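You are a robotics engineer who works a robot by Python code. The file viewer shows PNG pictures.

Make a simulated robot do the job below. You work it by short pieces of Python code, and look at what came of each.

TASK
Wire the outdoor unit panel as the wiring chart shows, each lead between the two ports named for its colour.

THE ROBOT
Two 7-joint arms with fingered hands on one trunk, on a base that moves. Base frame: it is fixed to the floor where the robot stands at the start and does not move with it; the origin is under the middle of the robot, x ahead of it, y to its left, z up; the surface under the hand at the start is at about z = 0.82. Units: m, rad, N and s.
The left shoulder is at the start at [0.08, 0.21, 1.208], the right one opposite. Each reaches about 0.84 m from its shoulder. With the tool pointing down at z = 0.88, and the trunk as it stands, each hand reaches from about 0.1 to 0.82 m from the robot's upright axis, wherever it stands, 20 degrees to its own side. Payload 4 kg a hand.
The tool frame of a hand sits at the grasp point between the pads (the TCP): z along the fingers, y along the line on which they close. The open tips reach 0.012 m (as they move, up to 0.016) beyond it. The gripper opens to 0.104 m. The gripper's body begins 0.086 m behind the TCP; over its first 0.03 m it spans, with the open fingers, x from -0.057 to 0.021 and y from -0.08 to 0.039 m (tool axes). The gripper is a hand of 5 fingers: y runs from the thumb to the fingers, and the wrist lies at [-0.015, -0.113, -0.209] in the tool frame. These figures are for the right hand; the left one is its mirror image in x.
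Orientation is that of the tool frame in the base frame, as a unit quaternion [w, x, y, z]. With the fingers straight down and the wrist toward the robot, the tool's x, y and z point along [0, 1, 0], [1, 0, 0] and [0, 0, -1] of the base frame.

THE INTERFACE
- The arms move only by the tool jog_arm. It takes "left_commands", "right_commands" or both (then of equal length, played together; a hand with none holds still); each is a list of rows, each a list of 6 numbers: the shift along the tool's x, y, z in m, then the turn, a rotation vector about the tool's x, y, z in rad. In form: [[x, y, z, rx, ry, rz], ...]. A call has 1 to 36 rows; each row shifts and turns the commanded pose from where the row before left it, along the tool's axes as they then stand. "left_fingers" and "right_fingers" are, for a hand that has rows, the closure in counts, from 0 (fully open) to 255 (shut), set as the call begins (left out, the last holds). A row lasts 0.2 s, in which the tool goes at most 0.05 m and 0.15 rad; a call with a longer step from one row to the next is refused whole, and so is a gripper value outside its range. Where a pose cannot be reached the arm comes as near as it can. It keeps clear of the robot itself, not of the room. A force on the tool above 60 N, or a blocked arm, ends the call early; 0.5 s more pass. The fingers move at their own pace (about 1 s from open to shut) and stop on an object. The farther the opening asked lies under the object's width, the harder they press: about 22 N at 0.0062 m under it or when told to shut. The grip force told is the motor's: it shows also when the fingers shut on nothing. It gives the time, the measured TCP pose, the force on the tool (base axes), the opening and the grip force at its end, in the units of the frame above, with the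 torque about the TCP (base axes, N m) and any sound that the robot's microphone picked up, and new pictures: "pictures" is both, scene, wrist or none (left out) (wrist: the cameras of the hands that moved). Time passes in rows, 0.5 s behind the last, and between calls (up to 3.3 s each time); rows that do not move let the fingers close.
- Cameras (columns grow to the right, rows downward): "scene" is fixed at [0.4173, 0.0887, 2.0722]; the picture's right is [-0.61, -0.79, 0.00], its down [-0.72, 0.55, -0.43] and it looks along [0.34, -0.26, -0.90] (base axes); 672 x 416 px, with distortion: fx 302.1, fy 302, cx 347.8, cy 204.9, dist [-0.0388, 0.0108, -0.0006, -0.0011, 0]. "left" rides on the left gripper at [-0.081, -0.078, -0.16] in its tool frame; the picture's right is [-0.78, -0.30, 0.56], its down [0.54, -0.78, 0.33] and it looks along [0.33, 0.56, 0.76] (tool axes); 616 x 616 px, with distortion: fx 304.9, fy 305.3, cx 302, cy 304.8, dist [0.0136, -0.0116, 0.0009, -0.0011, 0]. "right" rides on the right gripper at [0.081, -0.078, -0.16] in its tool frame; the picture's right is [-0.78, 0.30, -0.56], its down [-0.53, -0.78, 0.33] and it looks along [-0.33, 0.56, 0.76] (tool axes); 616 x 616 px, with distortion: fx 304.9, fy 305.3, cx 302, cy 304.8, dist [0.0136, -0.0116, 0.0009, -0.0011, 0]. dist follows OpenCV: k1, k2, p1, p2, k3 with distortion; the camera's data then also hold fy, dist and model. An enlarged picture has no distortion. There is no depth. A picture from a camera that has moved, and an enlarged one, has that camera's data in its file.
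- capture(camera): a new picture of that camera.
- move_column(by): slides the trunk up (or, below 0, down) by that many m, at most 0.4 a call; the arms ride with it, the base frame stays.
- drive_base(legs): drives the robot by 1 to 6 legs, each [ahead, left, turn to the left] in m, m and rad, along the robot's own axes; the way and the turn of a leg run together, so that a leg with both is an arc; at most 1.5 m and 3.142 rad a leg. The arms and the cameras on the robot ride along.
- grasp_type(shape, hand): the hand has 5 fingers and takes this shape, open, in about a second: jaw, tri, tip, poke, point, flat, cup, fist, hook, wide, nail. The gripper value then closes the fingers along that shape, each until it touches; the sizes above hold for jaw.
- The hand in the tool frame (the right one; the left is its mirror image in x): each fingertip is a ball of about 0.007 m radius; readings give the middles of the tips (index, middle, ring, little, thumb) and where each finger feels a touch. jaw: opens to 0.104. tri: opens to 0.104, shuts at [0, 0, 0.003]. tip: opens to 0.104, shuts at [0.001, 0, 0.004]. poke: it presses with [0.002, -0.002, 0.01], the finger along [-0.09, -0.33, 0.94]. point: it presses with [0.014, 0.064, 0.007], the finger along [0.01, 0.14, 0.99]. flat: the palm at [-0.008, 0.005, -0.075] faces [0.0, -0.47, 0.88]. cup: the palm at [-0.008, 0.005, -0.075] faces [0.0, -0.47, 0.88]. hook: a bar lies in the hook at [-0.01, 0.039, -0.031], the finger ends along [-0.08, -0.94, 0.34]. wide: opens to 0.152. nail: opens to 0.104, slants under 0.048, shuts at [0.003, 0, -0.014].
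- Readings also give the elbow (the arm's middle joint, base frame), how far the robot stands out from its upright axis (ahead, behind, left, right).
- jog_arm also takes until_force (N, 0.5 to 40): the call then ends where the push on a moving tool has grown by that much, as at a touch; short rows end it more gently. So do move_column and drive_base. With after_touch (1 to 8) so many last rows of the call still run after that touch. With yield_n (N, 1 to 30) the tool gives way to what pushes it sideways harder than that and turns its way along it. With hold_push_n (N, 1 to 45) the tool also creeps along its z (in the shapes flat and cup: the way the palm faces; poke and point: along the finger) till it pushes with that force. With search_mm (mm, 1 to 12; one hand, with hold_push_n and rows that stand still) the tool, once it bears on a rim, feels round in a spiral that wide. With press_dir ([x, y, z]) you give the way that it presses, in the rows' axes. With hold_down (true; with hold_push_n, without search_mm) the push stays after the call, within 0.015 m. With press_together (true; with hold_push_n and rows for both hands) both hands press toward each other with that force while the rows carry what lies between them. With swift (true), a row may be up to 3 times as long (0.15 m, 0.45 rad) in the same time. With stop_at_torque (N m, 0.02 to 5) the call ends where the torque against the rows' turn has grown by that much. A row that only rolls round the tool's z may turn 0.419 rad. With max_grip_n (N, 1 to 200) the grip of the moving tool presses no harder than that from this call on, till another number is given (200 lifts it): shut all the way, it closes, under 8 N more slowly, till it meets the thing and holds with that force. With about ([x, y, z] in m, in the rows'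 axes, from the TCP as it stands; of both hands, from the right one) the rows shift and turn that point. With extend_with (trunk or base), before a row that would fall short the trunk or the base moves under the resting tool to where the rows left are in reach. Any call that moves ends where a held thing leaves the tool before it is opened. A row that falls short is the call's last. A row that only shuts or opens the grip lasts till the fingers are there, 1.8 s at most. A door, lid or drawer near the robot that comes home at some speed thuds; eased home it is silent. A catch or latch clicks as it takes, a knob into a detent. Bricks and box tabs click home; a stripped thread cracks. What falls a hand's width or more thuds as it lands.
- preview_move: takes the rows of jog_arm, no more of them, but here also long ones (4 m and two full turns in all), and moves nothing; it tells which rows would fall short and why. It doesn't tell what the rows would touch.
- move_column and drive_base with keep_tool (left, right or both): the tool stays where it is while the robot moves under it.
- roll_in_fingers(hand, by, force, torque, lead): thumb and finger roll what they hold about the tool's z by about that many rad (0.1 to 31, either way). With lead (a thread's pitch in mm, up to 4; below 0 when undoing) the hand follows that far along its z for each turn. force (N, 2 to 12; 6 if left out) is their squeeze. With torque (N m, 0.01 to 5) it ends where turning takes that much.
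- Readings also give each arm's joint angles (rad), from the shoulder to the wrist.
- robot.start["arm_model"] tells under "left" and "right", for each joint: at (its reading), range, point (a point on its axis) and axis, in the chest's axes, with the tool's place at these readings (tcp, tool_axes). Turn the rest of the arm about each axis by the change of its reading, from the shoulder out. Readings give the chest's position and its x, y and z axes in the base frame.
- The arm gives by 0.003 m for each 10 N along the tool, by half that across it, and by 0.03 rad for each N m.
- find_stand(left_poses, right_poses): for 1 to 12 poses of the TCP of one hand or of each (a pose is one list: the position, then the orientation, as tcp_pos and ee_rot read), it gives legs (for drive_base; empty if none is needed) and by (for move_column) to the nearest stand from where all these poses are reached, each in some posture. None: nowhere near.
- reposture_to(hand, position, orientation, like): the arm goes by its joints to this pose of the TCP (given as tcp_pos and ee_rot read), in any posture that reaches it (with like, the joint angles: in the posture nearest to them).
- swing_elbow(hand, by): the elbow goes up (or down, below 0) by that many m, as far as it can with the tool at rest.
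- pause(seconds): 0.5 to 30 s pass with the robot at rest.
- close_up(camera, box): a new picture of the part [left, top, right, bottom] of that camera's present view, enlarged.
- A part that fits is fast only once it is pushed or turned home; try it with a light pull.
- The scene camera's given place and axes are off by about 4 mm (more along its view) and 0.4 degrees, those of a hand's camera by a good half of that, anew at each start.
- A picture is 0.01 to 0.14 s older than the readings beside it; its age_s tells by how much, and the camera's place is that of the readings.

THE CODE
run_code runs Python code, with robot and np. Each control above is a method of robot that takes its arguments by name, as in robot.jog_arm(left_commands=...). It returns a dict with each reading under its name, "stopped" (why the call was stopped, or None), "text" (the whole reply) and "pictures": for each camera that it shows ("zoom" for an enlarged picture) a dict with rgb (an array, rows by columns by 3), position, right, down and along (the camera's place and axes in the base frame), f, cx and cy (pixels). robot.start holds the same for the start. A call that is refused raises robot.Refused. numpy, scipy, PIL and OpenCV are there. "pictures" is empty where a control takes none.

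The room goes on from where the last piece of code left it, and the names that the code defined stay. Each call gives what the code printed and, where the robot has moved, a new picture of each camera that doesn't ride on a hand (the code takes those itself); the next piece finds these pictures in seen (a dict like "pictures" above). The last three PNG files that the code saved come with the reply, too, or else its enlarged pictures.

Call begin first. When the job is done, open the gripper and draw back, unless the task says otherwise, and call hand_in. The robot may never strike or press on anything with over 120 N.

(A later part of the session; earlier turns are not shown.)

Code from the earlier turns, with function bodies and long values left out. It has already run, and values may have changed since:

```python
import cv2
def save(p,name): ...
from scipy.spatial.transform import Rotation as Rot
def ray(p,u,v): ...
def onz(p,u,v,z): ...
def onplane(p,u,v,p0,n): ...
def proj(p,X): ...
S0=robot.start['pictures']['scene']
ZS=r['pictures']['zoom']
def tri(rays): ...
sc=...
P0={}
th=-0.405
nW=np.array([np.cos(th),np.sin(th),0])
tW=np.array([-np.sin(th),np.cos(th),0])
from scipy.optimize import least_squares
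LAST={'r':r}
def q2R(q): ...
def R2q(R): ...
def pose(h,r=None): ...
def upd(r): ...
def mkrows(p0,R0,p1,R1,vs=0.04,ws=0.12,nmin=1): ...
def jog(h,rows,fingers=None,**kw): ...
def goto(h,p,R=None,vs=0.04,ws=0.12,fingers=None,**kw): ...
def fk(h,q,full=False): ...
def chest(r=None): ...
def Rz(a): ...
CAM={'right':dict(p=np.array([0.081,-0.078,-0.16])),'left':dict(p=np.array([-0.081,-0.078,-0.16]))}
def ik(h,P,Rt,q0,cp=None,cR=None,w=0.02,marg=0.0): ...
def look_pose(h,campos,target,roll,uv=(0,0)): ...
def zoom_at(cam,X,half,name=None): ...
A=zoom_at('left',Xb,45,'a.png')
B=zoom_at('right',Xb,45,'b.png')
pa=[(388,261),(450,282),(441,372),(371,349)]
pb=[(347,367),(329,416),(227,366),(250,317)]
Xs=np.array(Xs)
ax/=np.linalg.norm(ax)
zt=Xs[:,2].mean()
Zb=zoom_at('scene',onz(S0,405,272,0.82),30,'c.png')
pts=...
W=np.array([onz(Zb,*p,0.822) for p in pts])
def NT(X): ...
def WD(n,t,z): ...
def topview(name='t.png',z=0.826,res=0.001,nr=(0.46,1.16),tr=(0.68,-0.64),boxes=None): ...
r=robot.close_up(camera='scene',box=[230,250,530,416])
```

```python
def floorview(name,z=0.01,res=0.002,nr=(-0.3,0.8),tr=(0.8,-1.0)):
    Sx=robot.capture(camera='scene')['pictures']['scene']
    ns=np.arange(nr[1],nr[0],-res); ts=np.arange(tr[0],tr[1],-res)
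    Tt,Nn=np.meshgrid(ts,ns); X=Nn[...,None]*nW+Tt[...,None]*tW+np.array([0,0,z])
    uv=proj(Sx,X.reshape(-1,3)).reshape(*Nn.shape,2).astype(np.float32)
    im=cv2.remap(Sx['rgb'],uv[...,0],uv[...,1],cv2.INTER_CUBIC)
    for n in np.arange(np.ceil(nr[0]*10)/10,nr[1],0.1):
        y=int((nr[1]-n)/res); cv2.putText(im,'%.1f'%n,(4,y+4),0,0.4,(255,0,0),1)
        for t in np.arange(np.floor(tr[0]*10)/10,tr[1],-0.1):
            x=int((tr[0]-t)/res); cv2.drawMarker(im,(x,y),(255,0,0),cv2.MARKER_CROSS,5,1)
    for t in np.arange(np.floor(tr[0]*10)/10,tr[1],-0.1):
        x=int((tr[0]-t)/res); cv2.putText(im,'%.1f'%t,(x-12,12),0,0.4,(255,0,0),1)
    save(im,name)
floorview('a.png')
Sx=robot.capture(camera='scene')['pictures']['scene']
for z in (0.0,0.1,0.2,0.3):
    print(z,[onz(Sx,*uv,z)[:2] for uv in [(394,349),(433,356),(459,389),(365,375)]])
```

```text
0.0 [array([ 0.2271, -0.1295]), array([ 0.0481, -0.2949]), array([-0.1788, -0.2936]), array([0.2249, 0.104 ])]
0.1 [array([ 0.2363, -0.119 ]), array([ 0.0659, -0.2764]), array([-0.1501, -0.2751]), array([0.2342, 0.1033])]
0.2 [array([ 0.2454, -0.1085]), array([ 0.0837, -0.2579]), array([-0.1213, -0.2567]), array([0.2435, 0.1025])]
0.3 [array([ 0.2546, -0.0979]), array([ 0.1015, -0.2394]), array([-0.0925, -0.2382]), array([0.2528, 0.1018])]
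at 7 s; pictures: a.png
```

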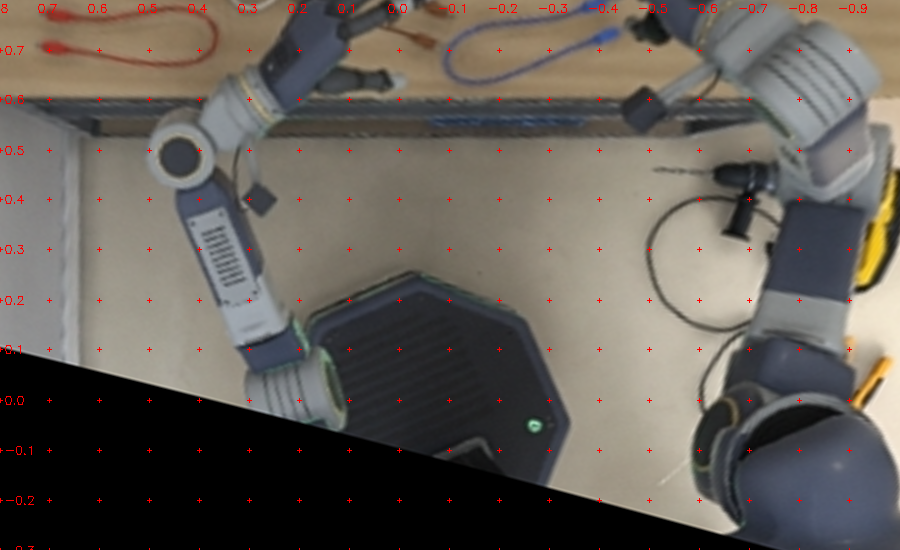

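```python
Rdown=np.array([[0,1,0],[1,0,0],[0,0,-1.]]).T
goto('left',[0.45,0.09,1.08],Rdown)
print(LAST['r']['left_joint angles'],LAST['r']['stands out'])
def drive_to(n,t,phi,**kw):
    x,y,hd=LAST['r']['robot x, y, heading']
    d=WD(n,t,0)[:2]-np.array([x,y]); c,s=np.cos(hd),np.sin(hd)
    legs=[]
    if np.linalg.norm(d)>0.004: legs.append([float(c*d[0]+s*d[1]),float(-s*d[0]+c*d[1]),0])
    if abs(th+phi-hd)>0.01: legs.append([0,0,float(th+phi-hd)])
    r=upd(robot.drive_base(legs=legs,**kw))
    x,y,hd=r['robot x, y, heading']; print('at',NT([x,y,0]),'phi',hd-th,r['stopped'])
    return r
r=drive_to(0.15,0.04,np.pi/4)
print(r['text'])
floorview('a.png')
```

```text
[0.44, 1.269, -0.986, 2.018, 0.791, -2.016, 1.066] [0.527, 0.27, 0.418, 0.492]
at [0.1496 0.0457 0.    ] phi 0.793 None
clock: 14.2
left_tcp_pos: [0.5363, 0.235, 1.0799]
left_ee_rot: [-0.002, 0.561, 0.828, 0.001]
left_wrist_force: [-0.3, 0.1, 0.4]
left_torque: [0.05, 0.0, 0.0]
left_gripper_width: 0.1037
left_gripper_force: 0.1
left_shape: jaw
left_fingertips: [[-0.0062, 0.0581, 0.0031], [0.0104, 0.0589, 0.0037], [0.0279, 0.0602, -0.0006], [0.0432, 0.0568, -0.0187], [0.0001, -0.0593, 0.0019]]
left_joint angles: [0.438, 1.271, -0.986, 2.016, 0.791, -2.016, 1.065]
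left_elbow: [0.3273, 0.4257, 1.107]
right_tcp_pos: [0.701, -0.0961, 1.1296]
right_ee_rot: [-0.001, 0.559, 0.829, 0.0]
right_wrist_force: [0.8, -0.7, 0.7]
right_torque: [-0.02, 0.02, -0.02]
right_gripper_width: 0.0175
right_gripper_force: 0.1
right_shape: tip
right_fingertips: [[-0.0002, 0.015, 0.0041], [-0.0094, -0.003, -0.0473], [-0.0247, -0.0065, -0.0555], [-0.0365, -0.0076, -0.0621], [0.0, -0.016, 0.0029]]
right_joint angles: [0.813, 1.206, -0.602, 1.874, 0.888, -2.021, 0.424]
right_elbow: [0.5498, -0.3057, 1.0868]
trunk travel left (down, up): [-0.583, 0.257]
robot x, y, heading: [0.1555, -0.0169, 0.388]
stands out: [0.527, 0.27, 0.418, 0.493]
chest position: [0.1564, -0.0178, 1.2084]
chest axes: [[0.9261, 0.3772, -0.0025], [-0.3772, 0.9261, 0.0009], [0.0026, 0.0001, 1.0]]
at 14 s; pictures: scene, a.png
```

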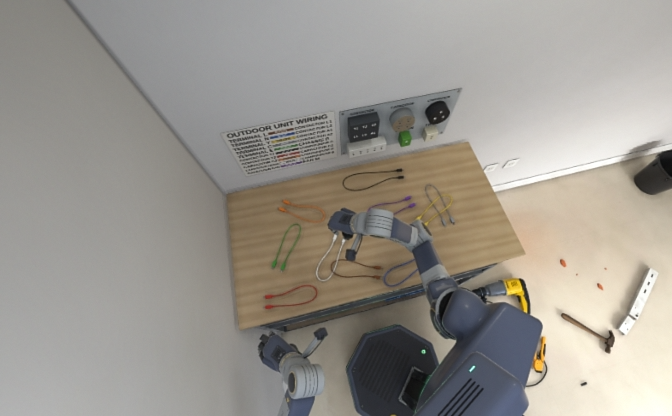

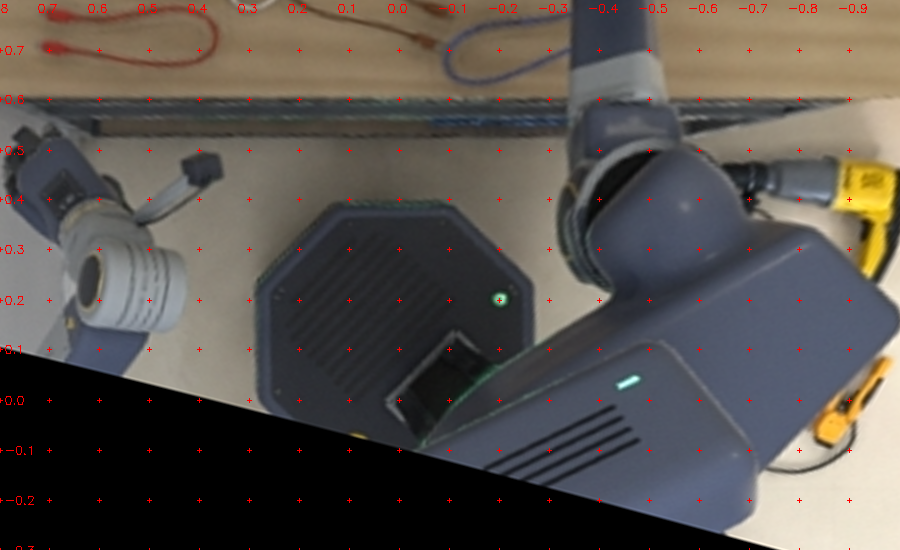

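```python
UP=np.array([0,0,1.])
def Rgrasp(psi,a,roll=0.0,h='right'):
    d=np.cos(psi)*nW+np.sin(psi)*tW
    x=np.cos(a)*d+np.sin(a)*UP; z=np.sin(a)*d-np.cos(a)*UP
    if h=='left': x=-x
    R=np.stack([x,np.cross(z,x),z],1)
    return Rot.from_rotvec(d*roll).as_matrix()@R
D=np.deg2rad
def chest_at(n,t,phi,z): return WD(n,t,z),Rz(th+phi)
def report(h,P,R,q0,cp=None,cR=None):
    if cp is None: cp,cR=chest()
    q,e,ea=ik(h,P,R,q0,cp,cR)
    _,_,pts=fk(h,q,True)
    return q,round(e,3),round(ea,3),NT(cp+cR@pts[3]).round(2),NT(cp+cR@pts[5]).round(2)
q0=np.array([0.6,0.9,-0.3,1.0,0,-1.0,0])
for phi in (25,45):
  for zc in (1.21,1.32):
    cp,cR=chest_at(0.23,0.04,D(phi),zc)
    print('phi',phi,zc)
    for t,z in [(0.03,0.957),(-0.334,0.957),(0.023,1.117),(-0.352,1.079)]:
        print(report('right',WD(1.08,t,z),Rgrasp(0,D(35)),q0,cp,cR))
print('left')
for q in ([0,0.0,0,1.6,0,0,0],[0,-0.3,0,1.9,0,0,0],[-0.6,-0.2,0,1.7,0,0,0]):
    P,R,pts=fk('left',q,True); print(P,pts[3],pts[5]); print(R)
```

```text
phi 25 1.21
(array([ 0.0171,  1.4009, -0.5655,  0.0349, -0.3057, -1.2595,  2.4013]), np.float64(0.011), np.float64(0.06), array([ 0.66, -0.01,  1.14]), array([0.93, 0.13, 1.12]))
(array([ 0.6716,  1.1907, -0.2328,  0.4508, -0.4466, -1.0548,  1.8073]), np.float64(0.0), np.float64(0.0), array([ 0.65, -0.18,  1.08]), array([ 0.95, -0.22,  1.12]))
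(array([ 0.023 ,  1.6626, -0.5475,  0.0349, -0.2844, -1.4422,  2.1979]), np.float64(0.008), np.float64(0.046), array([ 0.67, -0.01,  1.22]), array([0.93, 0.13, 1.28]))
(array([ 0.6962,  1.3866, -0.1944,  0.4822, -0.3842, -1.223 ,  1.6321]), np.float64(0.0), np.float64(0.0), array([ 0.67, -0.2 ,  1.14]), array([ 0.95, -0.24,  1.24]))
phi 25 1.32
(array([ 0.0309,  1.2233, -0.5884,  0.0349, -0.3321, -1.0777,  2.5396]), np.float64(0.026), np.float64(0.121), array([ 0.65, -0.02,  1.2 ]), array([0.91, 0.11, 1.13]))
(array([ 0.6313,  1.2124, -0.5539,  0.0349, -0.3149, -0.7338,  2.113 ]), np.float64(0.003), np.float64(0.009), array([ 0.66, -0.18,  1.2 ]), array([ 0.94, -0.22,  1.12]))
(array([ 0.024 ,  1.4833, -0.5576,  0.0349, -0.2968, -1.3281,  2.3314]), np.float64(0.007), np.float64(0.04), array([ 0.67, -0.01,  1.28]), array([0.93, 0.13, 1.28]))
(array([ 0.6995,  1.2222, -0.2307,  0.4303, -0.4245, -1.0439,  1.769 ]), np.float64(0.0), np.float64(0.0), array([ 0.65, -0.19,  1.2 ]), array([ 0.95, -0.24,  1.24]))
phi 45 1.21
(array([ 0.4978,  1.1024, -0.252 ,  0.6236, -0.6074, -1.5021,  2.1835]), np.float64(0.0), np.float64(0.0), array([0.68, 0.02, 1.06]), array([0.95, 0.14, 1.12]))
(array([ 1.0981,  1.0497,  0.0032,  0.7074, -0.5202, -1.0596,  1.5559]), np.float64(0.0), np.float64(0.0), array([ 0.67, -0.13,  1.04]), array([ 0.95, -0.22,  1.12]))
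(array([ 0.5048,  1.3661, -0.2211,  0.6718, -0.6009, -1.71  ,  1.9505]), np.float64(0.0), np.float64(0.0), array([0.71, 0.02, 1.13]), array([0.95, 0.14, 1.28]))
(array([ 1.1281,  1.2694,  0.0057,  0.7142, -0.455 , -1.2462,  1.4114]), np.float64(0.0), np.float64(0.0), array([ 0.7 , -0.15,  1.1 ]), array([ 0.95, -0.24,  1.24]))
phi 45 1.32
(array([ 0.4869,  1.0773, -0.4175,  0.309 , -0.5094, -1.2663,  2.443 ]), np.float64(0.0), np.float64(0.001), array([0.68, 0.01, 1.16]), array([0.95, 0.14, 1.12]))
(array([ 1.1369,  1.0006, -0.1632,  0.4327, -0.538 , -0.8043,  1.8186]), np.float64(0.0), np.float64(0.0), array([ 0.66, -0.14,  1.14]), array([ 0.95, -0.22,  1.12]))
(array([ 0.506 ,  1.1541, -0.2178,  0.6956, -0.6225, -1.5785,  2.0827]), np.float64(0.0), np.float64(0.0), array([0.69, 0.02, 1.18]), array([0.95, 0.14, 1.28]))
(array([ 1.1309,  1.0891, -0.0013,  0.675 , -0.4942, -1.0514,  1.5225]), np.float64(0.0), np.float64(0.0), array([ 0.67, -0.14,  1.16]), array([ 0.95, -0.24,  1.24]))
left
[ 0.5934  0.1954 -0.2982] [ 0.0579  0.2105 -0.2999] [ 0.357   0.2105 -0.2704]
[[ 0.0001  0.5763  0.8173]
 [ 1.      0.0005 -0.0004]
 [-0.0007  0.8173 -0.5763]]
[ 0.5056  0.1954 -0.2791] [-0.03    0.2105 -0.2808] [ 0.2692  0.2105 -0.2513]
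[[ 0.0001  0.5763  0.8173]
 [ 1.      0.0005 -0.0005]
 [-0.0007  0.8173 -0.5763]]
[ 0.4439 -0.0582 -0.342 ] [ 0.0124  0.2552 -0.29  ] [ 0.2605  0.0854 -0.2906]
[[ 0.5647  0.5403  0.6239]
 [ 0.8253 -0.3704 -0.4262]
 [ 0.0008  0.7556 -0.6551]]
at 14 s; pictures: none, as the robot has not moved
```

```python
qL=np.array([-0.3,-0.35,0.0,1.5,0.0,-0.3,0.0])
P,R,pts=fk('left',qL,True); cp,cR=chest()
print(NT(cp+cR@P),NT(cp+cR@pts[3]),NT(cp+cR@pts[5]))
qL=np.array([-0.1,-0.55,0.0,1.7,0.0,-0.4,0.0])
P,R,pts=fk('left',qL,True)
print(NT(cp+cR@P),NT(cp+cR@pts[3]),NT(cp+cR@pts[5]))
Pw=cp+cR@P; Rw=cR@R
# lower the elbow first
r=upd(robot.swing_elbow(hand='left',by=-0.15)); print(r['stopped'],r['left_joint angles'],NT(r['left_elbow']))
p0,R0=pose('left'); print(NT(p0))
print(robot.preview_move(left_commands=mkrows(p0,R0,Pw,Rw))['text'])
```

```text
[0.3386 0.3831 0.6474] [-0.0522  0.1907  0.9337] [0.1963 0.3239 0.8293]
[0.2514 0.3914 0.6627] [-0.0789  0.1373  0.9633] [0.1382 0.3171 0.859 ]
None [0.438, 1.271, -0.986, 2.016, 0.791, -2.016, 1.065] [0.1331 0.5202 1.107 ]
[0.4003 0.4277 1.0798]
left hand would fall short: row 10, 11, 12 (row 10: joint 3 at its end (1 is at the shoulder); short by 0.008 m and 0.0 rad; another posture of the arm reaches the last pose; with extend_with the robot looks for a place from which the rows are in reach)
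left fingertips at the last pose, as now bent (base frame): [[0.443, 0.273, 0.666], [0.44, 0.289, 0.665], [0.435, 0.306, 0.669], [0.426, 0.319, 0.688], [0.33, 0.246, 0.654]]
at 15 s; pictures: scene
```

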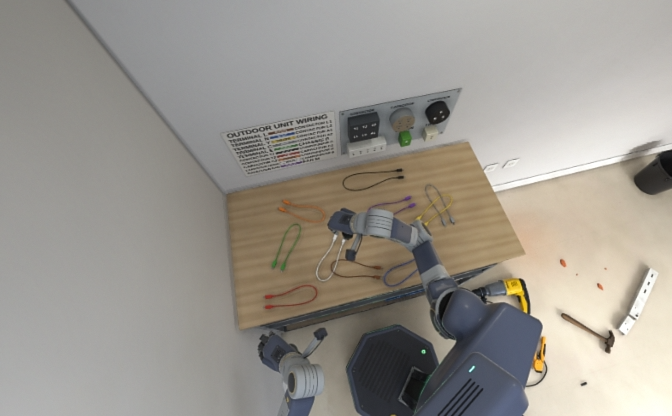

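```python
def path_extent(h,q0,q1):
    cp,cR=chest(); out=[]
    for s in np.linspace(0,1,11):
        P,R,pts=fk(h,q0+(q1-q0)*s,True)
        out.append(np.r_[NT(cp+cR@P),NT(cp+cR@pts[3]),NT(cp+cR@pts[5])])
    return np.array(out)
qL=np.array([-0.1,-0.55,0.0,1.7,0.0,-0.4,0.0])
E=path_extent('left',np.array(LAST['r']['left_joint angles']),qL); print(E.round(2))
if E[:,4].max()<0.53 and E[:,1].max()<0.5 and E[:,0].max()<0.42:
    try:
        r=upd(robot.reposture_to(hand='left',position=[float(x) for x in Pw],orientation=R2q(Rw),like=[float(x) for x in qL]))
        print(r['stopped'],r['left_joint angles'],NT(r['left_elbow']),NT(r['left_tcp_pos']))
    except robot.Refused as e: print(e)
```

```text
[[ 0.4   0.43  1.08  0.13  0.52  1.11  0.31  0.36  1.29]
 [ 0.44  0.41  1.07  0.14  0.49  1.06  0.31  0.37  1.27]
 [ 0.47  0.39  1.06  0.14  0.46  1.01  0.32  0.39  1.24]
 [ 0.5   0.39  1.04  0.13  0.42  0.97  0.33  0.4   1.21]
 [ 0.51  0.4   1.01  0.12  0.37  0.94  0.33  0.41  1.16]
 [ 0.51  0.41  0.96  0.1   0.33  0.92  0.32  0.41  1.11]
 [ 0.49  0.41  0.9   0.07  0.28  0.91  0.31  0.4   1.05]
 [ 0.46  0.42  0.84  0.04  0.24  0.91  0.28  0.39  0.99]
 [ 0.41  0.41  0.77  0.    0.2   0.92  0.25  0.37  0.94]
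 [ 0.34  0.4   0.71 -0.04  0.16  0.94  0.2   0.34  0.89]
 [ 0.25  0.39  0.66 -0.08  0.14  0.96  0.14  0.32  0.86]]
at 15 s; pictures: none, as the robot has not moved
```

```python
qa=np.array(LAST['r']['left_joint angles'])
qm=np.array([0.15,-0.2,-0.1,2.25,0.1,-1.3,0.2])
E1=path_extent('left',qa,qm); E2=path_extent('left',qm,qL); print(E1.round(2)[::2]); print(E2.round(2)[::2])
def repost(h,q):
    P,R=fk(h,q); cp,cR=chest()
    r=upd(robot.reposture_to(hand=h,position=[float(x) for x in cp+cR@P],orientation=R2q(cR@R),like=[float(x) for x in q]))
    print(r['stopped'],r[h+'_joint angles'],NT(r[h+'_elbow']),NT(r[h+'_tcp_pos']))
    return r
E=np.r_[E1,E2]
if E[:,4].max()<0.53 and E[:,1].max()<0.5 and E[:,0].max()<0.45:
    repost('left',qm); repost('left',qL)
```

```text
[[0.4  0.43 1.08 0.13 0.52 1.11 0.31 0.36 1.29]
 [0.43 0.4  1.07 0.14 0.48 1.03 0.29 0.37 1.26]
 [0.44 0.4  1.05 0.12 0.41 0.97 0.27 0.39 1.22]
 [0.43 0.42 1.01 0.09 0.34 0.92 0.25 0.4  1.17]
 [0.38 0.44 0.95 0.06 0.26 0.91 0.22 0.4  1.12]
 [0.3  0.45 0.88 0.01 0.19 0.92 0.18 0.38 1.07]]
[[ 0.3   0.45  0.88  0.01  0.19  0.92  0.18  0.38  1.07]
 [ 0.31  0.45  0.84 -0.01  0.17  0.92  0.18  0.38  1.03]
 [ 0.3   0.44  0.8  -0.03  0.16  0.93  0.18  0.37  0.99]
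 [ 0.29  0.43  0.75 -0.04  0.15  0.94  0.18  0.36  0.94]
 [ 0.28  0.41  0.7  -0.06  0.14  0.95  0.16  0.34  0.9 ]
 [ 0.25  0.39  0.66 -0.08  0.14  0.96  0.14  0.32  0.86]]
None [0.164, -0.202, -0.108, 2.257, 0.106, -1.307, 0.195] [0.0075 0.1834 0.9169] [0.3013 0.4484 0.8853]
None [-0.094, -0.559, -0.002, 1.703, 0.003, -0.391, -0.012] [-0.0785  0.1333  0.962 ] [0.2507 0.392  0.6616]
at 20 s; pictures: scene
```

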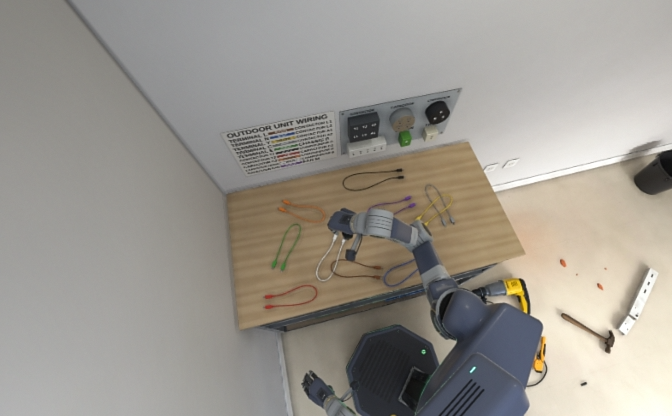

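```python
r=drive_to(0.228,0.04,np.pi/4)
AT=D(35)
Rins=Rgrasp(0,AT)
p0,R0=pose('right'); print(NT(p0))
print(robot.preview_move(right_commands=mkrows(p0,R0,WD(0.94,-0.1,1.03),Rins))['text'])
r=goto('right',WD(0.94,-0.1,1.03),Rins)
print(r['right_joint angles'],NT(r['right_elbow']),r['chest position'])
pc=robot.capture(camera='right')['pictures']['right']; save(pc,'a.png')
```

```text
at [0.2276 0.037  0.    ] phi 0.791 None
[0.7624 0.1809 1.1297]
every row is in reach
right fingertips at the last pose, as now bent (base frame): [[0.82, -0.476, 1.027], [0.793, -0.445, 1.064], [0.779, -0.435, 1.061], [0.767, -0.429, 1.06], [0.832, -0.447, 1.028]]
[1.047, 0.805, -0.609, 1.642, -0.386, -1.953, 1.841] [ 0.6276 -0.1137  0.988 ] [0.2255, -0.0544, 1.2065]
at 26 s; pictures: scene, a.png
```

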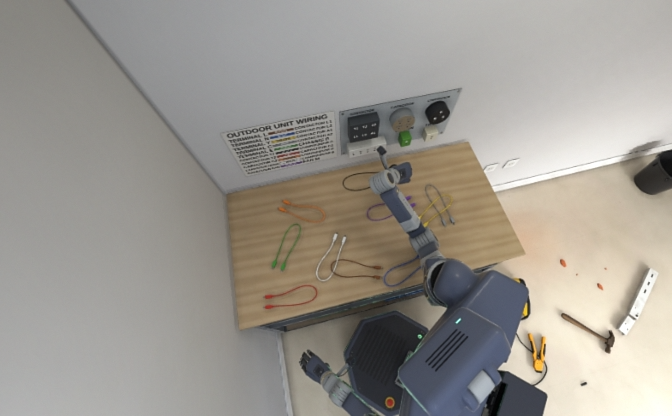

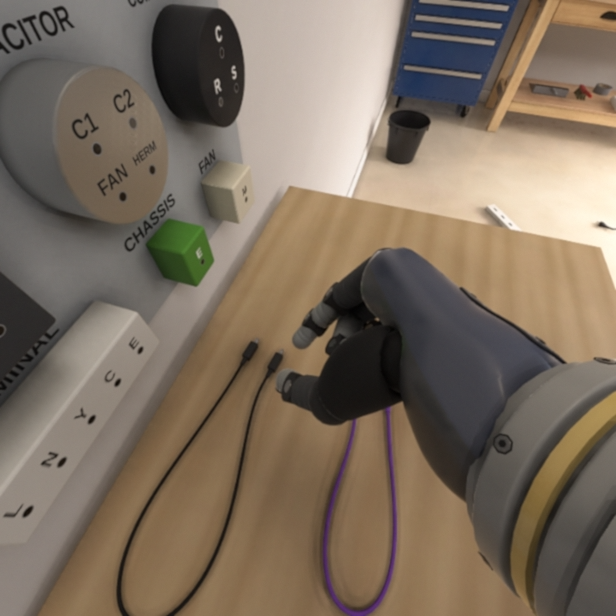

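```python
import os,glob
P0['cC']=onplane(ZS,*sc['cC'],P0['cR'],nW); print(NT(P0['cC']))
def rectify(Z,X0,e1,e2,half,res):
    s=np.arange(-half,half+res/2,res); U,V=np.meshgrid(s,s)
    X=X0+U[...,None]*e1+V[...,None]*e2
    Dd=X-Z['position']; zz=Dd@Z['along']
    mx=(Dd@Z['right']/zz*Z['f']+Z['cx']).astype(np.float32); my=(Dd@Z['down']/zz*Z['f']+Z['cy']).astype(np.float32)
    return cv2.remap(Z['rgb'],mx,my,cv2.INTER_LINEAR)
def zoomb(cam,pc,X,half):
    u,v=proj(pc,X)[0]; H,W=pc['rgb'].shape[:2]
    hx=half*W/H if cam=='scene' else half
    u=np.clip(u,hx,W-hx); v=np.clip(v,half,H-half)
    return robot.close_up(camera=cam,box=[float(u-hx),float(v-half),float(u+hx),float(v+half)])['pictures']['zoom']
GROUPS=[['T1','T2','A2'],['L1','L2','A1'],['tL','tN','tY'],['tC','tE'],['C1','C2','FAN','HERM'],['E'],['M'],['cR','cS','cC']]
VIEWS=[]
def collect():
    pc=robot.capture(camera='right')['pictures']['right']
    v=dict(pc=pc,tcp=pose('right'),z={})
    for g in GROUPS:
        X=np.array([P0[k] for k in g]); uv=proj(pc,X)
        ok=[(k,u) for k,u,x in zip(g,uv,X) if 15<u.min() and u.max()<600 and (x-pc['position'])@pc['along']>0.05]
        if not ok: continue
        uv=np.array([u for k,u in ok]); c=(uv.min(0)+uv.max(0))/2; half=max(50,(uv.max(0)-uv.min(0)).max()/2+15)
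        c=np.clip(c,half,616-half)
        Z=robot.close_up(camera='right',box=[float(c[0]-half),float(c[1]-half),float(c[0]+half),float(c[1]+half)])['pictures']['zoom']
        for k,u in ok: v['z'][k]=Z
    VIEWS.append(v); return v
def mosaic(views,name,P=None):
    P=P or P0; rows=[]
    for v in views:
        rows.append(np.hstack([rectify(v['z'][k],P[k],-tW,-UP,0.008,0.00025) if k in v['z'] else np.zeros((65,65,3),np.uint8) for k in P]))
    save(np.vstack(rows),name)
collect()
r=upd(robot.move_column(by=0.06))
for (n,t,z,psi,a) in [(0.95,0.0,1.05,45,50),(0.95,-0.15,1.05,45,50),(0.96,-0.30,1.05,45,50),(0.96,-0.2,0.97,60,60),(0.96,0.02,0.97,60,60)]:
    p0,R0=pose('right'); tx=robot.preview_move(right_commands=mkrows(p0,R0,WD(n,t,z),Rgrasp(D(psi),D(a))))['text']
    if not tx.startswith('every'): print(tx); continue
    r=goto('right',WD(n,t,z),Rgrasp(D(psi),D(a))); r=upd(robot.pause(seconds=0.5)); print(r['right_joint angles'],NT(r['right_elbow']))
    v=collect()
save(v['pc'],'a.png')
mosaic(VIEWS,'b.png')
```

```text
[ 1.0944 -0.3374  1.1127]
[1.314, 0.438, -0.691, 1.854, 0.054, -1.176, 1.372] [ 0.5241 -0.1222  0.9898]
[1.593, 0.483, -0.513, 1.74, 0.456, -1.134, 0.929] [ 0.5129 -0.1479  0.9923]
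[1.637, 0.691, -0.19, 1.344, 0.737, -1.162, 0.471] [ 0.5419 -0.1855  1.0216]
[1.548, 0.497, -0.168, 1.234, 1.073, -1.068, 0.11] [ 0.5235 -0.1413  0.9947]
[1.148, 0.243, -0.309, 1.585, 0.585, -0.749, 0.693] [ 0.48   -0.0763  0.9707]
at 39 s; pictures: scene, a.png, b.png
```

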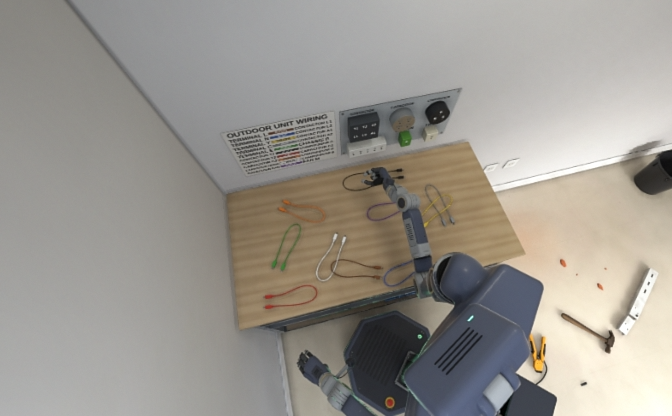

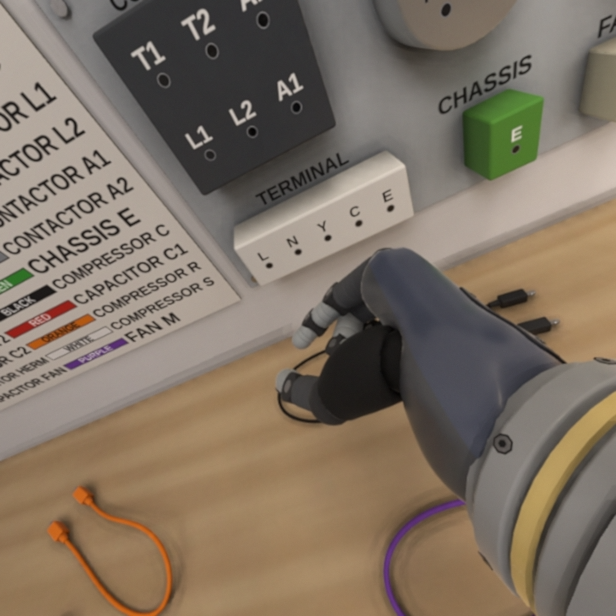

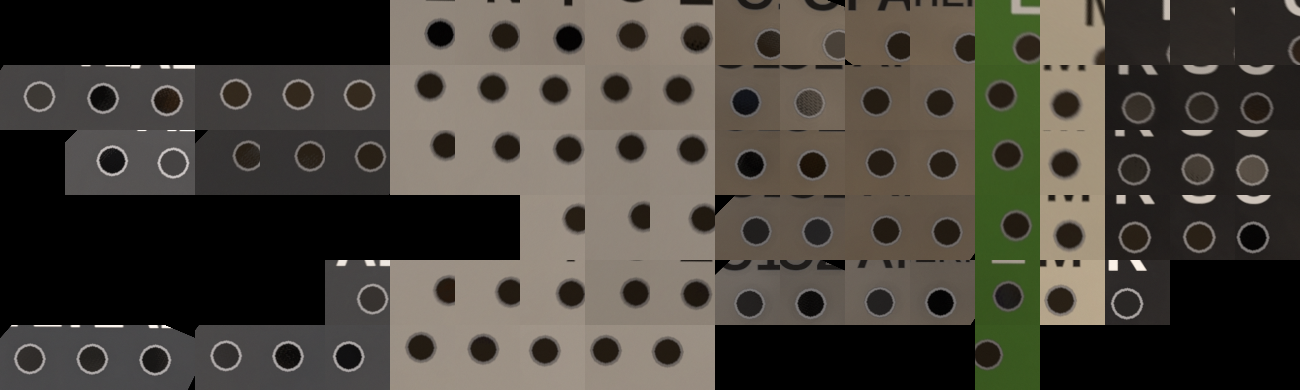

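```python
def ring_kernel(rad,res,w=1.0):
    n=int(rad/res+4); s=np.arange(-n,n+1); U,V=np.meshgrid(s,s); r=np.hypot(U,V)+1e-9
    g=np.exp(-0.5*((r-rad/res)/w)**2); g/=g.sum()
    return (g*U/r).astype(np.float32),(g*V/r).astype(np.float32)
def find_port(Z,X0,half=0.016,res=0.0002,search=0.011):
    im=rectify(Z,X0,-tW,-UP,half,res).astype(np.float32).mean(2)
    im=cv2.GaussianBlur(im,(0,0),0.8)
    gx=cv2.Sobel(im,cv2.CV_32F,1,0)/8; gy=cv2.Sobel(im,cv2.CV_32F,0,1)/8
    m=np.hypot(gx,gy)+2.0; gx/=m; gy/=m
    best=None
    kx,ky=ring_kernel(0.0032,res,1.2)
    S=cv2.filter2D(gx,-1,kx)+cv2.filter2D(gy,-1,ky)
    c=im.shape[0]//2; k=int(search/res); M=np.full_like(S,-9); M[c-k:c+k+1,c-k:c+k+1]=S[c-k:c+k+1,c-k:c+k+1]
    i,j=np.unravel_index(M.argmax(),M.shape)
    dj=0.5*(S[i,j-1]-S[i,j+1])/(S[i,j-1]-2*S[i,j]+S[i,j+1]); di=0.5*(S[i-1,j]-S[i+1,j])/(S[i-1,j]-2*S[i,j]+S[i+1,j])
    X=X0-tW*(j+dj-c)*res-UP*(i+di-c)*res
    return X,float(S[i,j])
OBS=[]
for vi,v in enumerate(VIEWS):
    for k,Z in v['z'].items():
        X,s=find_port(Z,P0[k])
        Dd=X-Z['position']; c=np.array([Dd@Z['right'],Dd@Z['down'],Dd@Z['along']])
        if s>0.3: OBS.append((vi,k,c[:2]/c[2],s))
        else: print('weak',vi,k,s)
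keys=list(P0)
def camRP(Z): 
    U,_,Vt=np.linalg.svd(np.stack([Z['right'],Z['down'],Z['along']],1)); return U@Vt,np.array(Z['position'])
def ba(OBS,VIEWS,sig_p=0.0005,sig_r=0.001):
    nv=len(VIEWS)
    def f(x):
        dc=x[:6]; Pp=x[6:66].reshape(20,3); dv=x[66:].reshape(nv,6); out=[]
        Cs=[]
        for vi,v in enumerate(VIEWS):
            R,p=camRP(v['pc']); p=p+R@dc[:3]+dv[vi,:3]; R=R@Rot.from_rotvec(dc[3:]+dv[vi,3:]).as_matrix(); Cs.append((R,p))
        for vi,k,xy,s in OBS:
            R,p=Cs[vi]; c=R.T@(Pp[keys.index(k)]-p); out+=list((c[:2]/c[2]-xy)/0.0004)
        return np.r_[out,dc[:3]/0.002,dc[3:]/0.004,(dv[:,:3]/sig_p).ravel(),(dv[:,3:]/sig_r).ravel()]
    x0=np.r_[np.zeros(6),np.array([P0[k] for k in keys]).ravel(),np.zeros(6*nv)]
    s=least_squares(f,x0,loss='soft_l1',x_scale=0.001)
    return s,f(s.x)
s,e=ba(OBS,VIEWS)
print('cam',s.x[:6],'rms',np.sqrt(np.mean(e[:2*len(OBS)]**2)),np.abs(e[:2*len(OBS)]).max())
print(s.x[66:].reshape(-1,6)*1000)
P1={k:s.x[6+3*i:9+3*i] for i,k in enumerate(keys)}
for k in keys: print(k,NT(P1[k]))
for v in VIEWS:
    R,p=camRP(v['pc']); pt,Rt=v['tcp']; print(Rt.T@(p-pt),Rot.from_matrix(CAM['right']['R'].T@Rt.T@R).as_rotvec())
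```

```text
weak 0 cS 0.2833206057548523
cam [-0.0016  0.0013 -0.0075  0.0014  0.0008 -0.0015] rms 4.997294034570294 65.36090776864178
[[ 0.1378  0.0209 -0.2617 -0.7791  0.3742 -0.5458]
 [ 0.1188  0.287  -0.0289  0.2843 -0.1964  0.2789]
 [-0.7421  0.1899  0.1016 -0.5805 -0.1336  0.1174]
 [ 0.3143 -0.3391  0.125   0.6555 -0.1904 -0.1343]
 [ 0.0584  0.3164  1.0932  0.8052 -0.2614  0.465 ]
 [-0.1664 -0.8737 -0.7434 -0.2604  0.5212 -0.2944]]
T1 [1.0921 0.0251 1.1201]
T2 [ 1.0918 -0.0109  1.1201]
A2 [ 1.0915 -0.0469  1.1201]
L1 [1.0921 0.0251 1.0701]
L2 [ 1.0918 -0.0109  1.0701]
A1 [ 1.0916 -0.0469  1.0701]
tL [1.0922 0.0331 0.959 ]
tN [1.092  0.0011 0.959 ]
tY [ 1.0917 -0.031   0.959 ]
tC [ 1.0913 -0.063   0.9591]
tE [ 1.091  -0.095   0.9591]
C1 [ 1.0905 -0.158   1.1122]
C2 [ 1.0902 -0.194   1.1122]
FAN [ 1.0905 -0.158   1.0782]
HERM [ 1.0902 -0.194   1.0782]
E [ 1.0901 -0.211   0.9591]
M [ 1.089  -0.331   0.9592]
cR [ 1.0893 -0.313   1.0822]
cS [ 1.0889 -0.349   1.0822]
cC [ 1.089  -0.331   1.1162]
[ 0.0818 -0.0781 -0.1601] [0.0015 0.002  0.002 ]
[ 0.0807 -0.0778 -0.1593] [ 0.0013  0.0002 -0.0009]
[ 0.0806 -0.0766 -0.1586] [ 0.001   0.0007 -0.0019]
[ 0.0802 -0.0779 -0.1606] [-0.0004  0.0008 -0.0006]
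[ 0.0803 -0.0783 -0.1586] [ 0.0003 -0.0004 -0.0021]
[ 0.0804 -0.0792 -0.1595] [ 0.0021 -0.0012 -0.0016]
at 39 s; pictures: none, as the robot has not moved
```

```python
P0=dict(P1)
for (n,t,z,psi,a) in [(0.85,-0.05,1.05,50,65),(0.80,-0.2,1.08,30,60),(0.97,-0.1,1.10,20,50),(0.99,-0.25,1.07,15,45),(0.97,-0.02,0.98,10,40)]:
    p0,R0=pose('right'); tx=robot.preview_move(right_commands=mkrows(p0,R0,WD(n,t,z),Rgrasp(D(psi),D(a))))['text']
    if not tx.startswith('every'): print(tx); continue
    r=goto('right',WD(n,t,z),Rgrasp(D(psi),D(a))); r=upd(robot.pause(seconds=0.5)); print(r['right_joint angles'],NT(r['right_elbow']))
    v=collect()
OBS=[]
for vi,v in enumerate(VIEWS):
    for k,Z in v['z'].items():
        X,s=find_port(Z,P0[k])
        Dd=X-Z['position']; c=np.array([Dd@Z['right'],Dd@Z['down'],Dd@Z['along']])
        if s>0.3: OBS.append((vi,k,c[:2]/c[2],s))
s,e=ba(OBS,VIEWS)
er=np.linalg.norm(e[:2*len(OBS)].reshape(-1,2),axis=1); print([(o[0],o[1],round(x,1)) for o,x in zip(OBS,er) if x>3])
OBS=[o for o,x in zip(OBS,er) if x<3]
s,e=ba(OBS,VIEWS)
print('cam',s.x[:6],'rms',np.sqrt(np.mean(e[:2*len(OBS)]**2)),np.abs(e[:2*len(OBS)]).max())
print(s.x[66:].reshape(-1,6)*1000)
P1={k:s.x[6+3*i:9+3*i] for i,k in enumerate(keys)}
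for k in keys: print(k,NT(P1[k]))
DC={'right':s.x[:6].copy()}
for v in VIEWS:
    R,p=camRP(v['pc']); pt,Rt=v['tcp']; print(Rt.T@(p-pt),Rot.from_matrix(CAM['right']['R'].T@Rt.T@R).as_rotvec())
```

```text
[1.288, -0.068, -0.14, 2.115, 0.618, -0.977, 0.709] [ 0.3926 -0.0322  0.9677]
[1.461, 0.014, 0.105, 2.239, 0.569, -1.222, 0.759] [ 0.4209 -0.0416  0.9719]
[1.038, 0.569, -0.316, 1.798, -0.29, -1.41, 1.543] [ 0.5726 -0.095   1.0042]
[1.267, 0.648, -0.206, 1.56, -0.138, -1.258, 1.319] [ 0.5791 -0.1348  1.0156]
[0.771, 0.518, -0.407, 1.494, -0.593, -1.51, 1.95] [ 0.5656 -0.0589  0.9975]
code21:16: RuntimeWarning: invalid value encountered in scalar divide
  dj=0.5*(S[i,j-1]-S[i,j+1])/(S[i,j-1]-2*S[i,j]+S[i,j+1]); di=0.5*(S[i-1,j]-S[i+1,j])/(S[i-1,j]-2*S[i,j]+S[i+1,j])
[(0, 'cC', np.float64(156.7))]
cam [-0.0012  0.0005 -0.0088  0.0014 -0.0006 -0.0025] rms 0.15848523975280204 0.6473745932704519
[[-0.1972 -0.2961 -0.4336 -0.6366  0.3884 -0.5123]
 [ 0.0045  0.3527 -0.0903  0.3798 -0.0137  0.4017]
 [-0.7635  0.0274  0.0202 -0.5206 -0.1465  0.2168]
 [ 0.4741 -0.7669  0.0341  0.546  -0.3417 -0.0293]
 [ 0.2534  0.2437  0.9986  0.7808 -0.5607  0.4697]
 [-0.1268 -0.5613 -0.7767 -0.1562  0.6341 -0.287 ]
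 [-0.1788 -0.1454  0.2004 -1.2358 -0.3327 -0.5037]
 [-0.1198  0.4102 -0.1293 -0.1285  0.2784 -0.2056]
 [ 0.6232 -0.0046  0.308   0.712   0.1077  0.3112]
 [-0.4443  0.9393 -0.2462 -0.5939  0.4723  0.9442]
 [ 0.5739 -0.1041  0.2638  0.7962 -0.5046 -1.0182]]
T1 [1.0917 0.0249 1.1216]
T2 [ 1.0914 -0.0111  1.1216]
A2 [ 1.0912 -0.0472  1.1216]
L1 [1.0917 0.0249 1.0715]
L2 [ 1.0915 -0.0111  1.0715]
A1 [ 1.0913 -0.0472  1.0715]
tL [1.0918 0.0329 0.9604]
tN [1.0916 0.0009 0.9604]
tY [ 1.0914 -0.0312  0.9604]
tC [ 1.0911 -0.0632  0.9604]
tE [ 1.0909 -0.0952  0.9604]
C1 [ 1.0904 -0.1583  1.1136]
C2 [ 1.0902 -0.1943  1.1136]
FAN [ 1.0904 -0.1583  1.0795]
HERM [ 1.0902 -0.1943  1.0795]
E [ 1.0901 -0.2114  0.9604]
M [ 1.0892 -0.3315  0.9605]
cR [ 1.0893 -0.3135  1.0836]
cS [ 1.089  -0.3495  1.0836]
cC [ 1.0893 -0.3318  1.1311]
[ 0.0818 -0.0781 -0.1601] [0.0015 0.002  0.002 ]
[ 0.0807 -0.0778 -0.1593] [ 0.0013  0.0002 -0.0009]
[ 0.0806 -0.0766 -0.1586] [ 0.001   0.0007 -0.0019]
[ 0.0802 -0.0779 -0.1606] [-0.0004  0.0008 -0.0006]
[ 0.0803 -0.0783 -0.1586] [ 0.0003 -0.0004 -0.0021]
[ 0.0804 -0.0792 -0.1595] [ 0.0021 -0.0012 -0.0016]
[ 0.0813 -0.0783 -0.1587] [ 0.005   0.     -0.0017]
[ 0.0815 -0.0768 -0.1595] [-0.0007 -0.0009  0.    ]
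[ 0.0806 -0.078  -0.1596] [-0.0003 -0.0004  0.0007]
[ 0.0816 -0.0762 -0.1599] [ 0.001  -0.0033 -0.0028]
[ 0.0804 -0.0772 -0.1597] [ 0.0011  0.0007 -0.    ]
at 50 s; pictures: scene, 200_zoom.png, 201_zoom.png, 202_zoom.png
```

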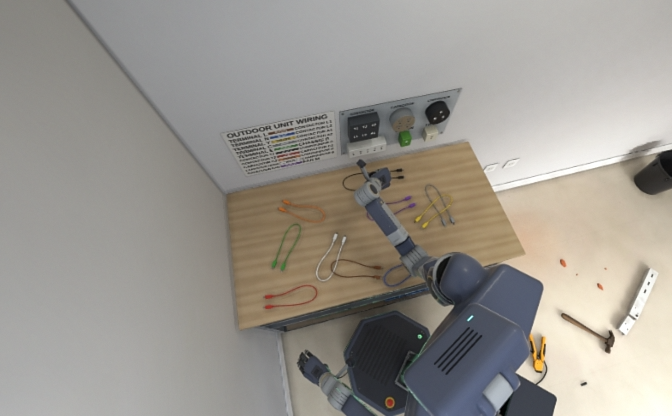

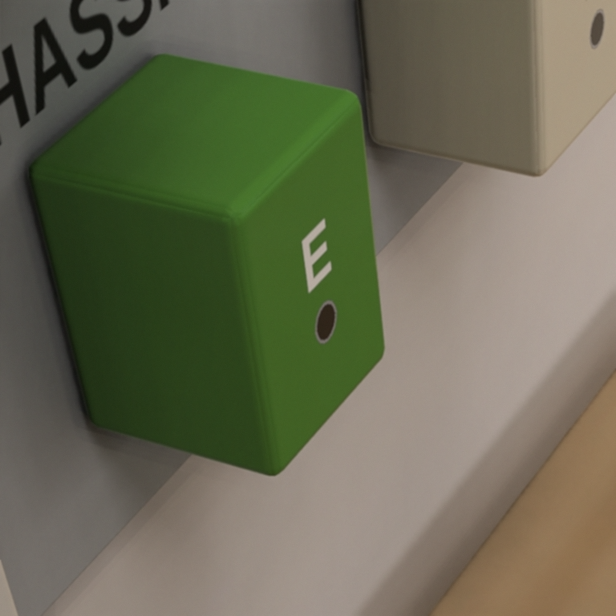

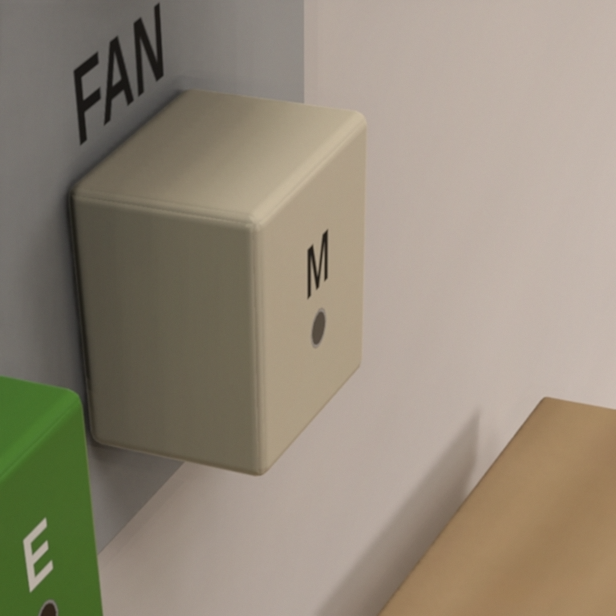

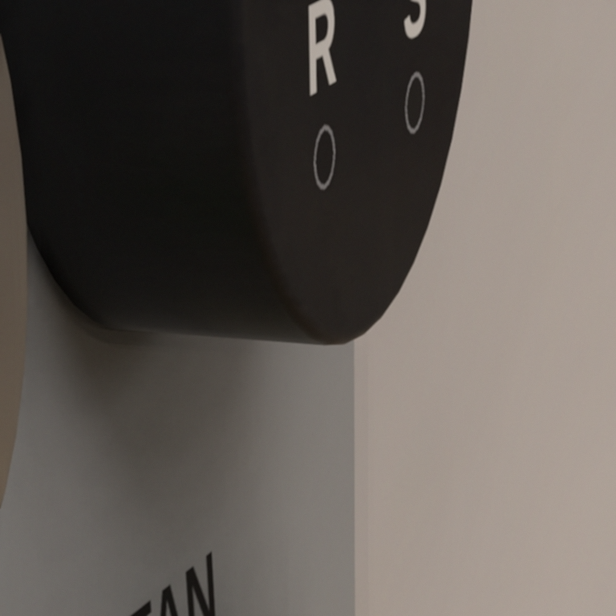

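```python
P1['cC']=(P1['cR']+P1['cS'])/2+np.array([0,0,0.034])
PORT=dict(P1)
nP=nW-0.0072*tW; nP/=np.linalg.norm(nP); PSI0=-0.0072
# mean nominal mount of the right camera in the tool frame
ps=[];Rs=[]
for v in VIEWS:
    R,p=camRP(v['pc']); pt,Rt=v['tcp']; ps.append(Rt.T@(p-pt)); Rs.append(Rt.T@R)
CAM['right']['p']=np.array([0.081,-0.078,-0.16])*0.5+0.5*np.mean(ps,0); CAM['right']['R']=Rot.from_matrix(Rs).mean().as_matrix()
print(CAM['right'])
def fix(Z,h='right'):
    Z=dict(Z); R,p=camRP(Z); dc=DC[h]
    p=p+R@dc[:3]; R=R@Rot.from_rotvec(dc[3:]).as_matrix()
    Z.update(position=p,right=R[:,0],down=R[:,1],along=R[:,2]); return Z
def intool(Z,h='right',corr=True):
    Z=dict(Z); R=CAM[h]['R']; p=CAM[h]['p']
    if corr: dc=DC[h]; p=p+R@dc[:3]; R=R@Rot.from_rotvec(dc[3:]).as_matrix()
    Z.update(position=p,right=R[:,0],down=R[:,1],along=R[:,2]); return Z
def circ(im,Z,X,rad,col):
    u,v=proj(Z,X)[0]; d=(np.array(X)-Z['position'])@Z['along']
    cv2.circle(im,(int(u*16),int(v*16)),int(rad/d*Z['f']*16),col,1,cv2.LINE_AA,4)
ims=[]
goto('right',WD(0.9,-0.02,1.0),Rgrasp(D(20),D(40)))
for f in (60,215):
    r=jog('right',[[0]*6]*2,fingers=f); print(r['right_gripper_width'],r['right_fingertips'])
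    Z=robot.close_up(camera='right',box=[190,260,410,480] if f<100 else [240,300,350,410])['pictures']['zoom']; im=Z['rgb'].copy()
    for i in (0,4):
        circ(im,intool(Z),r['right_fingertips'][i],0.0072 if i==0 else 0.008,(0,255,0)); circ(im,intool(Z,corr=False),r['right_fingertips'][i],0.0072 if i==0 else 0.008,(255,0,0))
    ims.append(im)
save(np.hstack(ims),'a.png')
```

```text
{'p': array([ 0.0809, -0.0778, -0.1597]), 'R': array([[-0.7762, -0.5349, -0.3337],
       [ 0.2959, -0.7764,  0.5564],
       [-0.5567,  0.3331,  0.761 ]])}
0.079 [[-0.0003, 0.0464, 0.0037], [-0.0081, -0.0039, -0.0473], [-0.0247, -0.0065, -0.0555], [-0.0365, -0.0076, -0.0621], [0.0003, -0.0481, 0.0033]]
0.0135 [[0.0017, 0.0142, 0.0036], [-0.0081, -0.0039, -0.0473], [-0.0247, -0.0065, -0.0555], [-0.0365, -0.0076, -0.0621], [0.0005, -0.0155, 0.0031]]
at 54 s; pictures: scene, a.png
```

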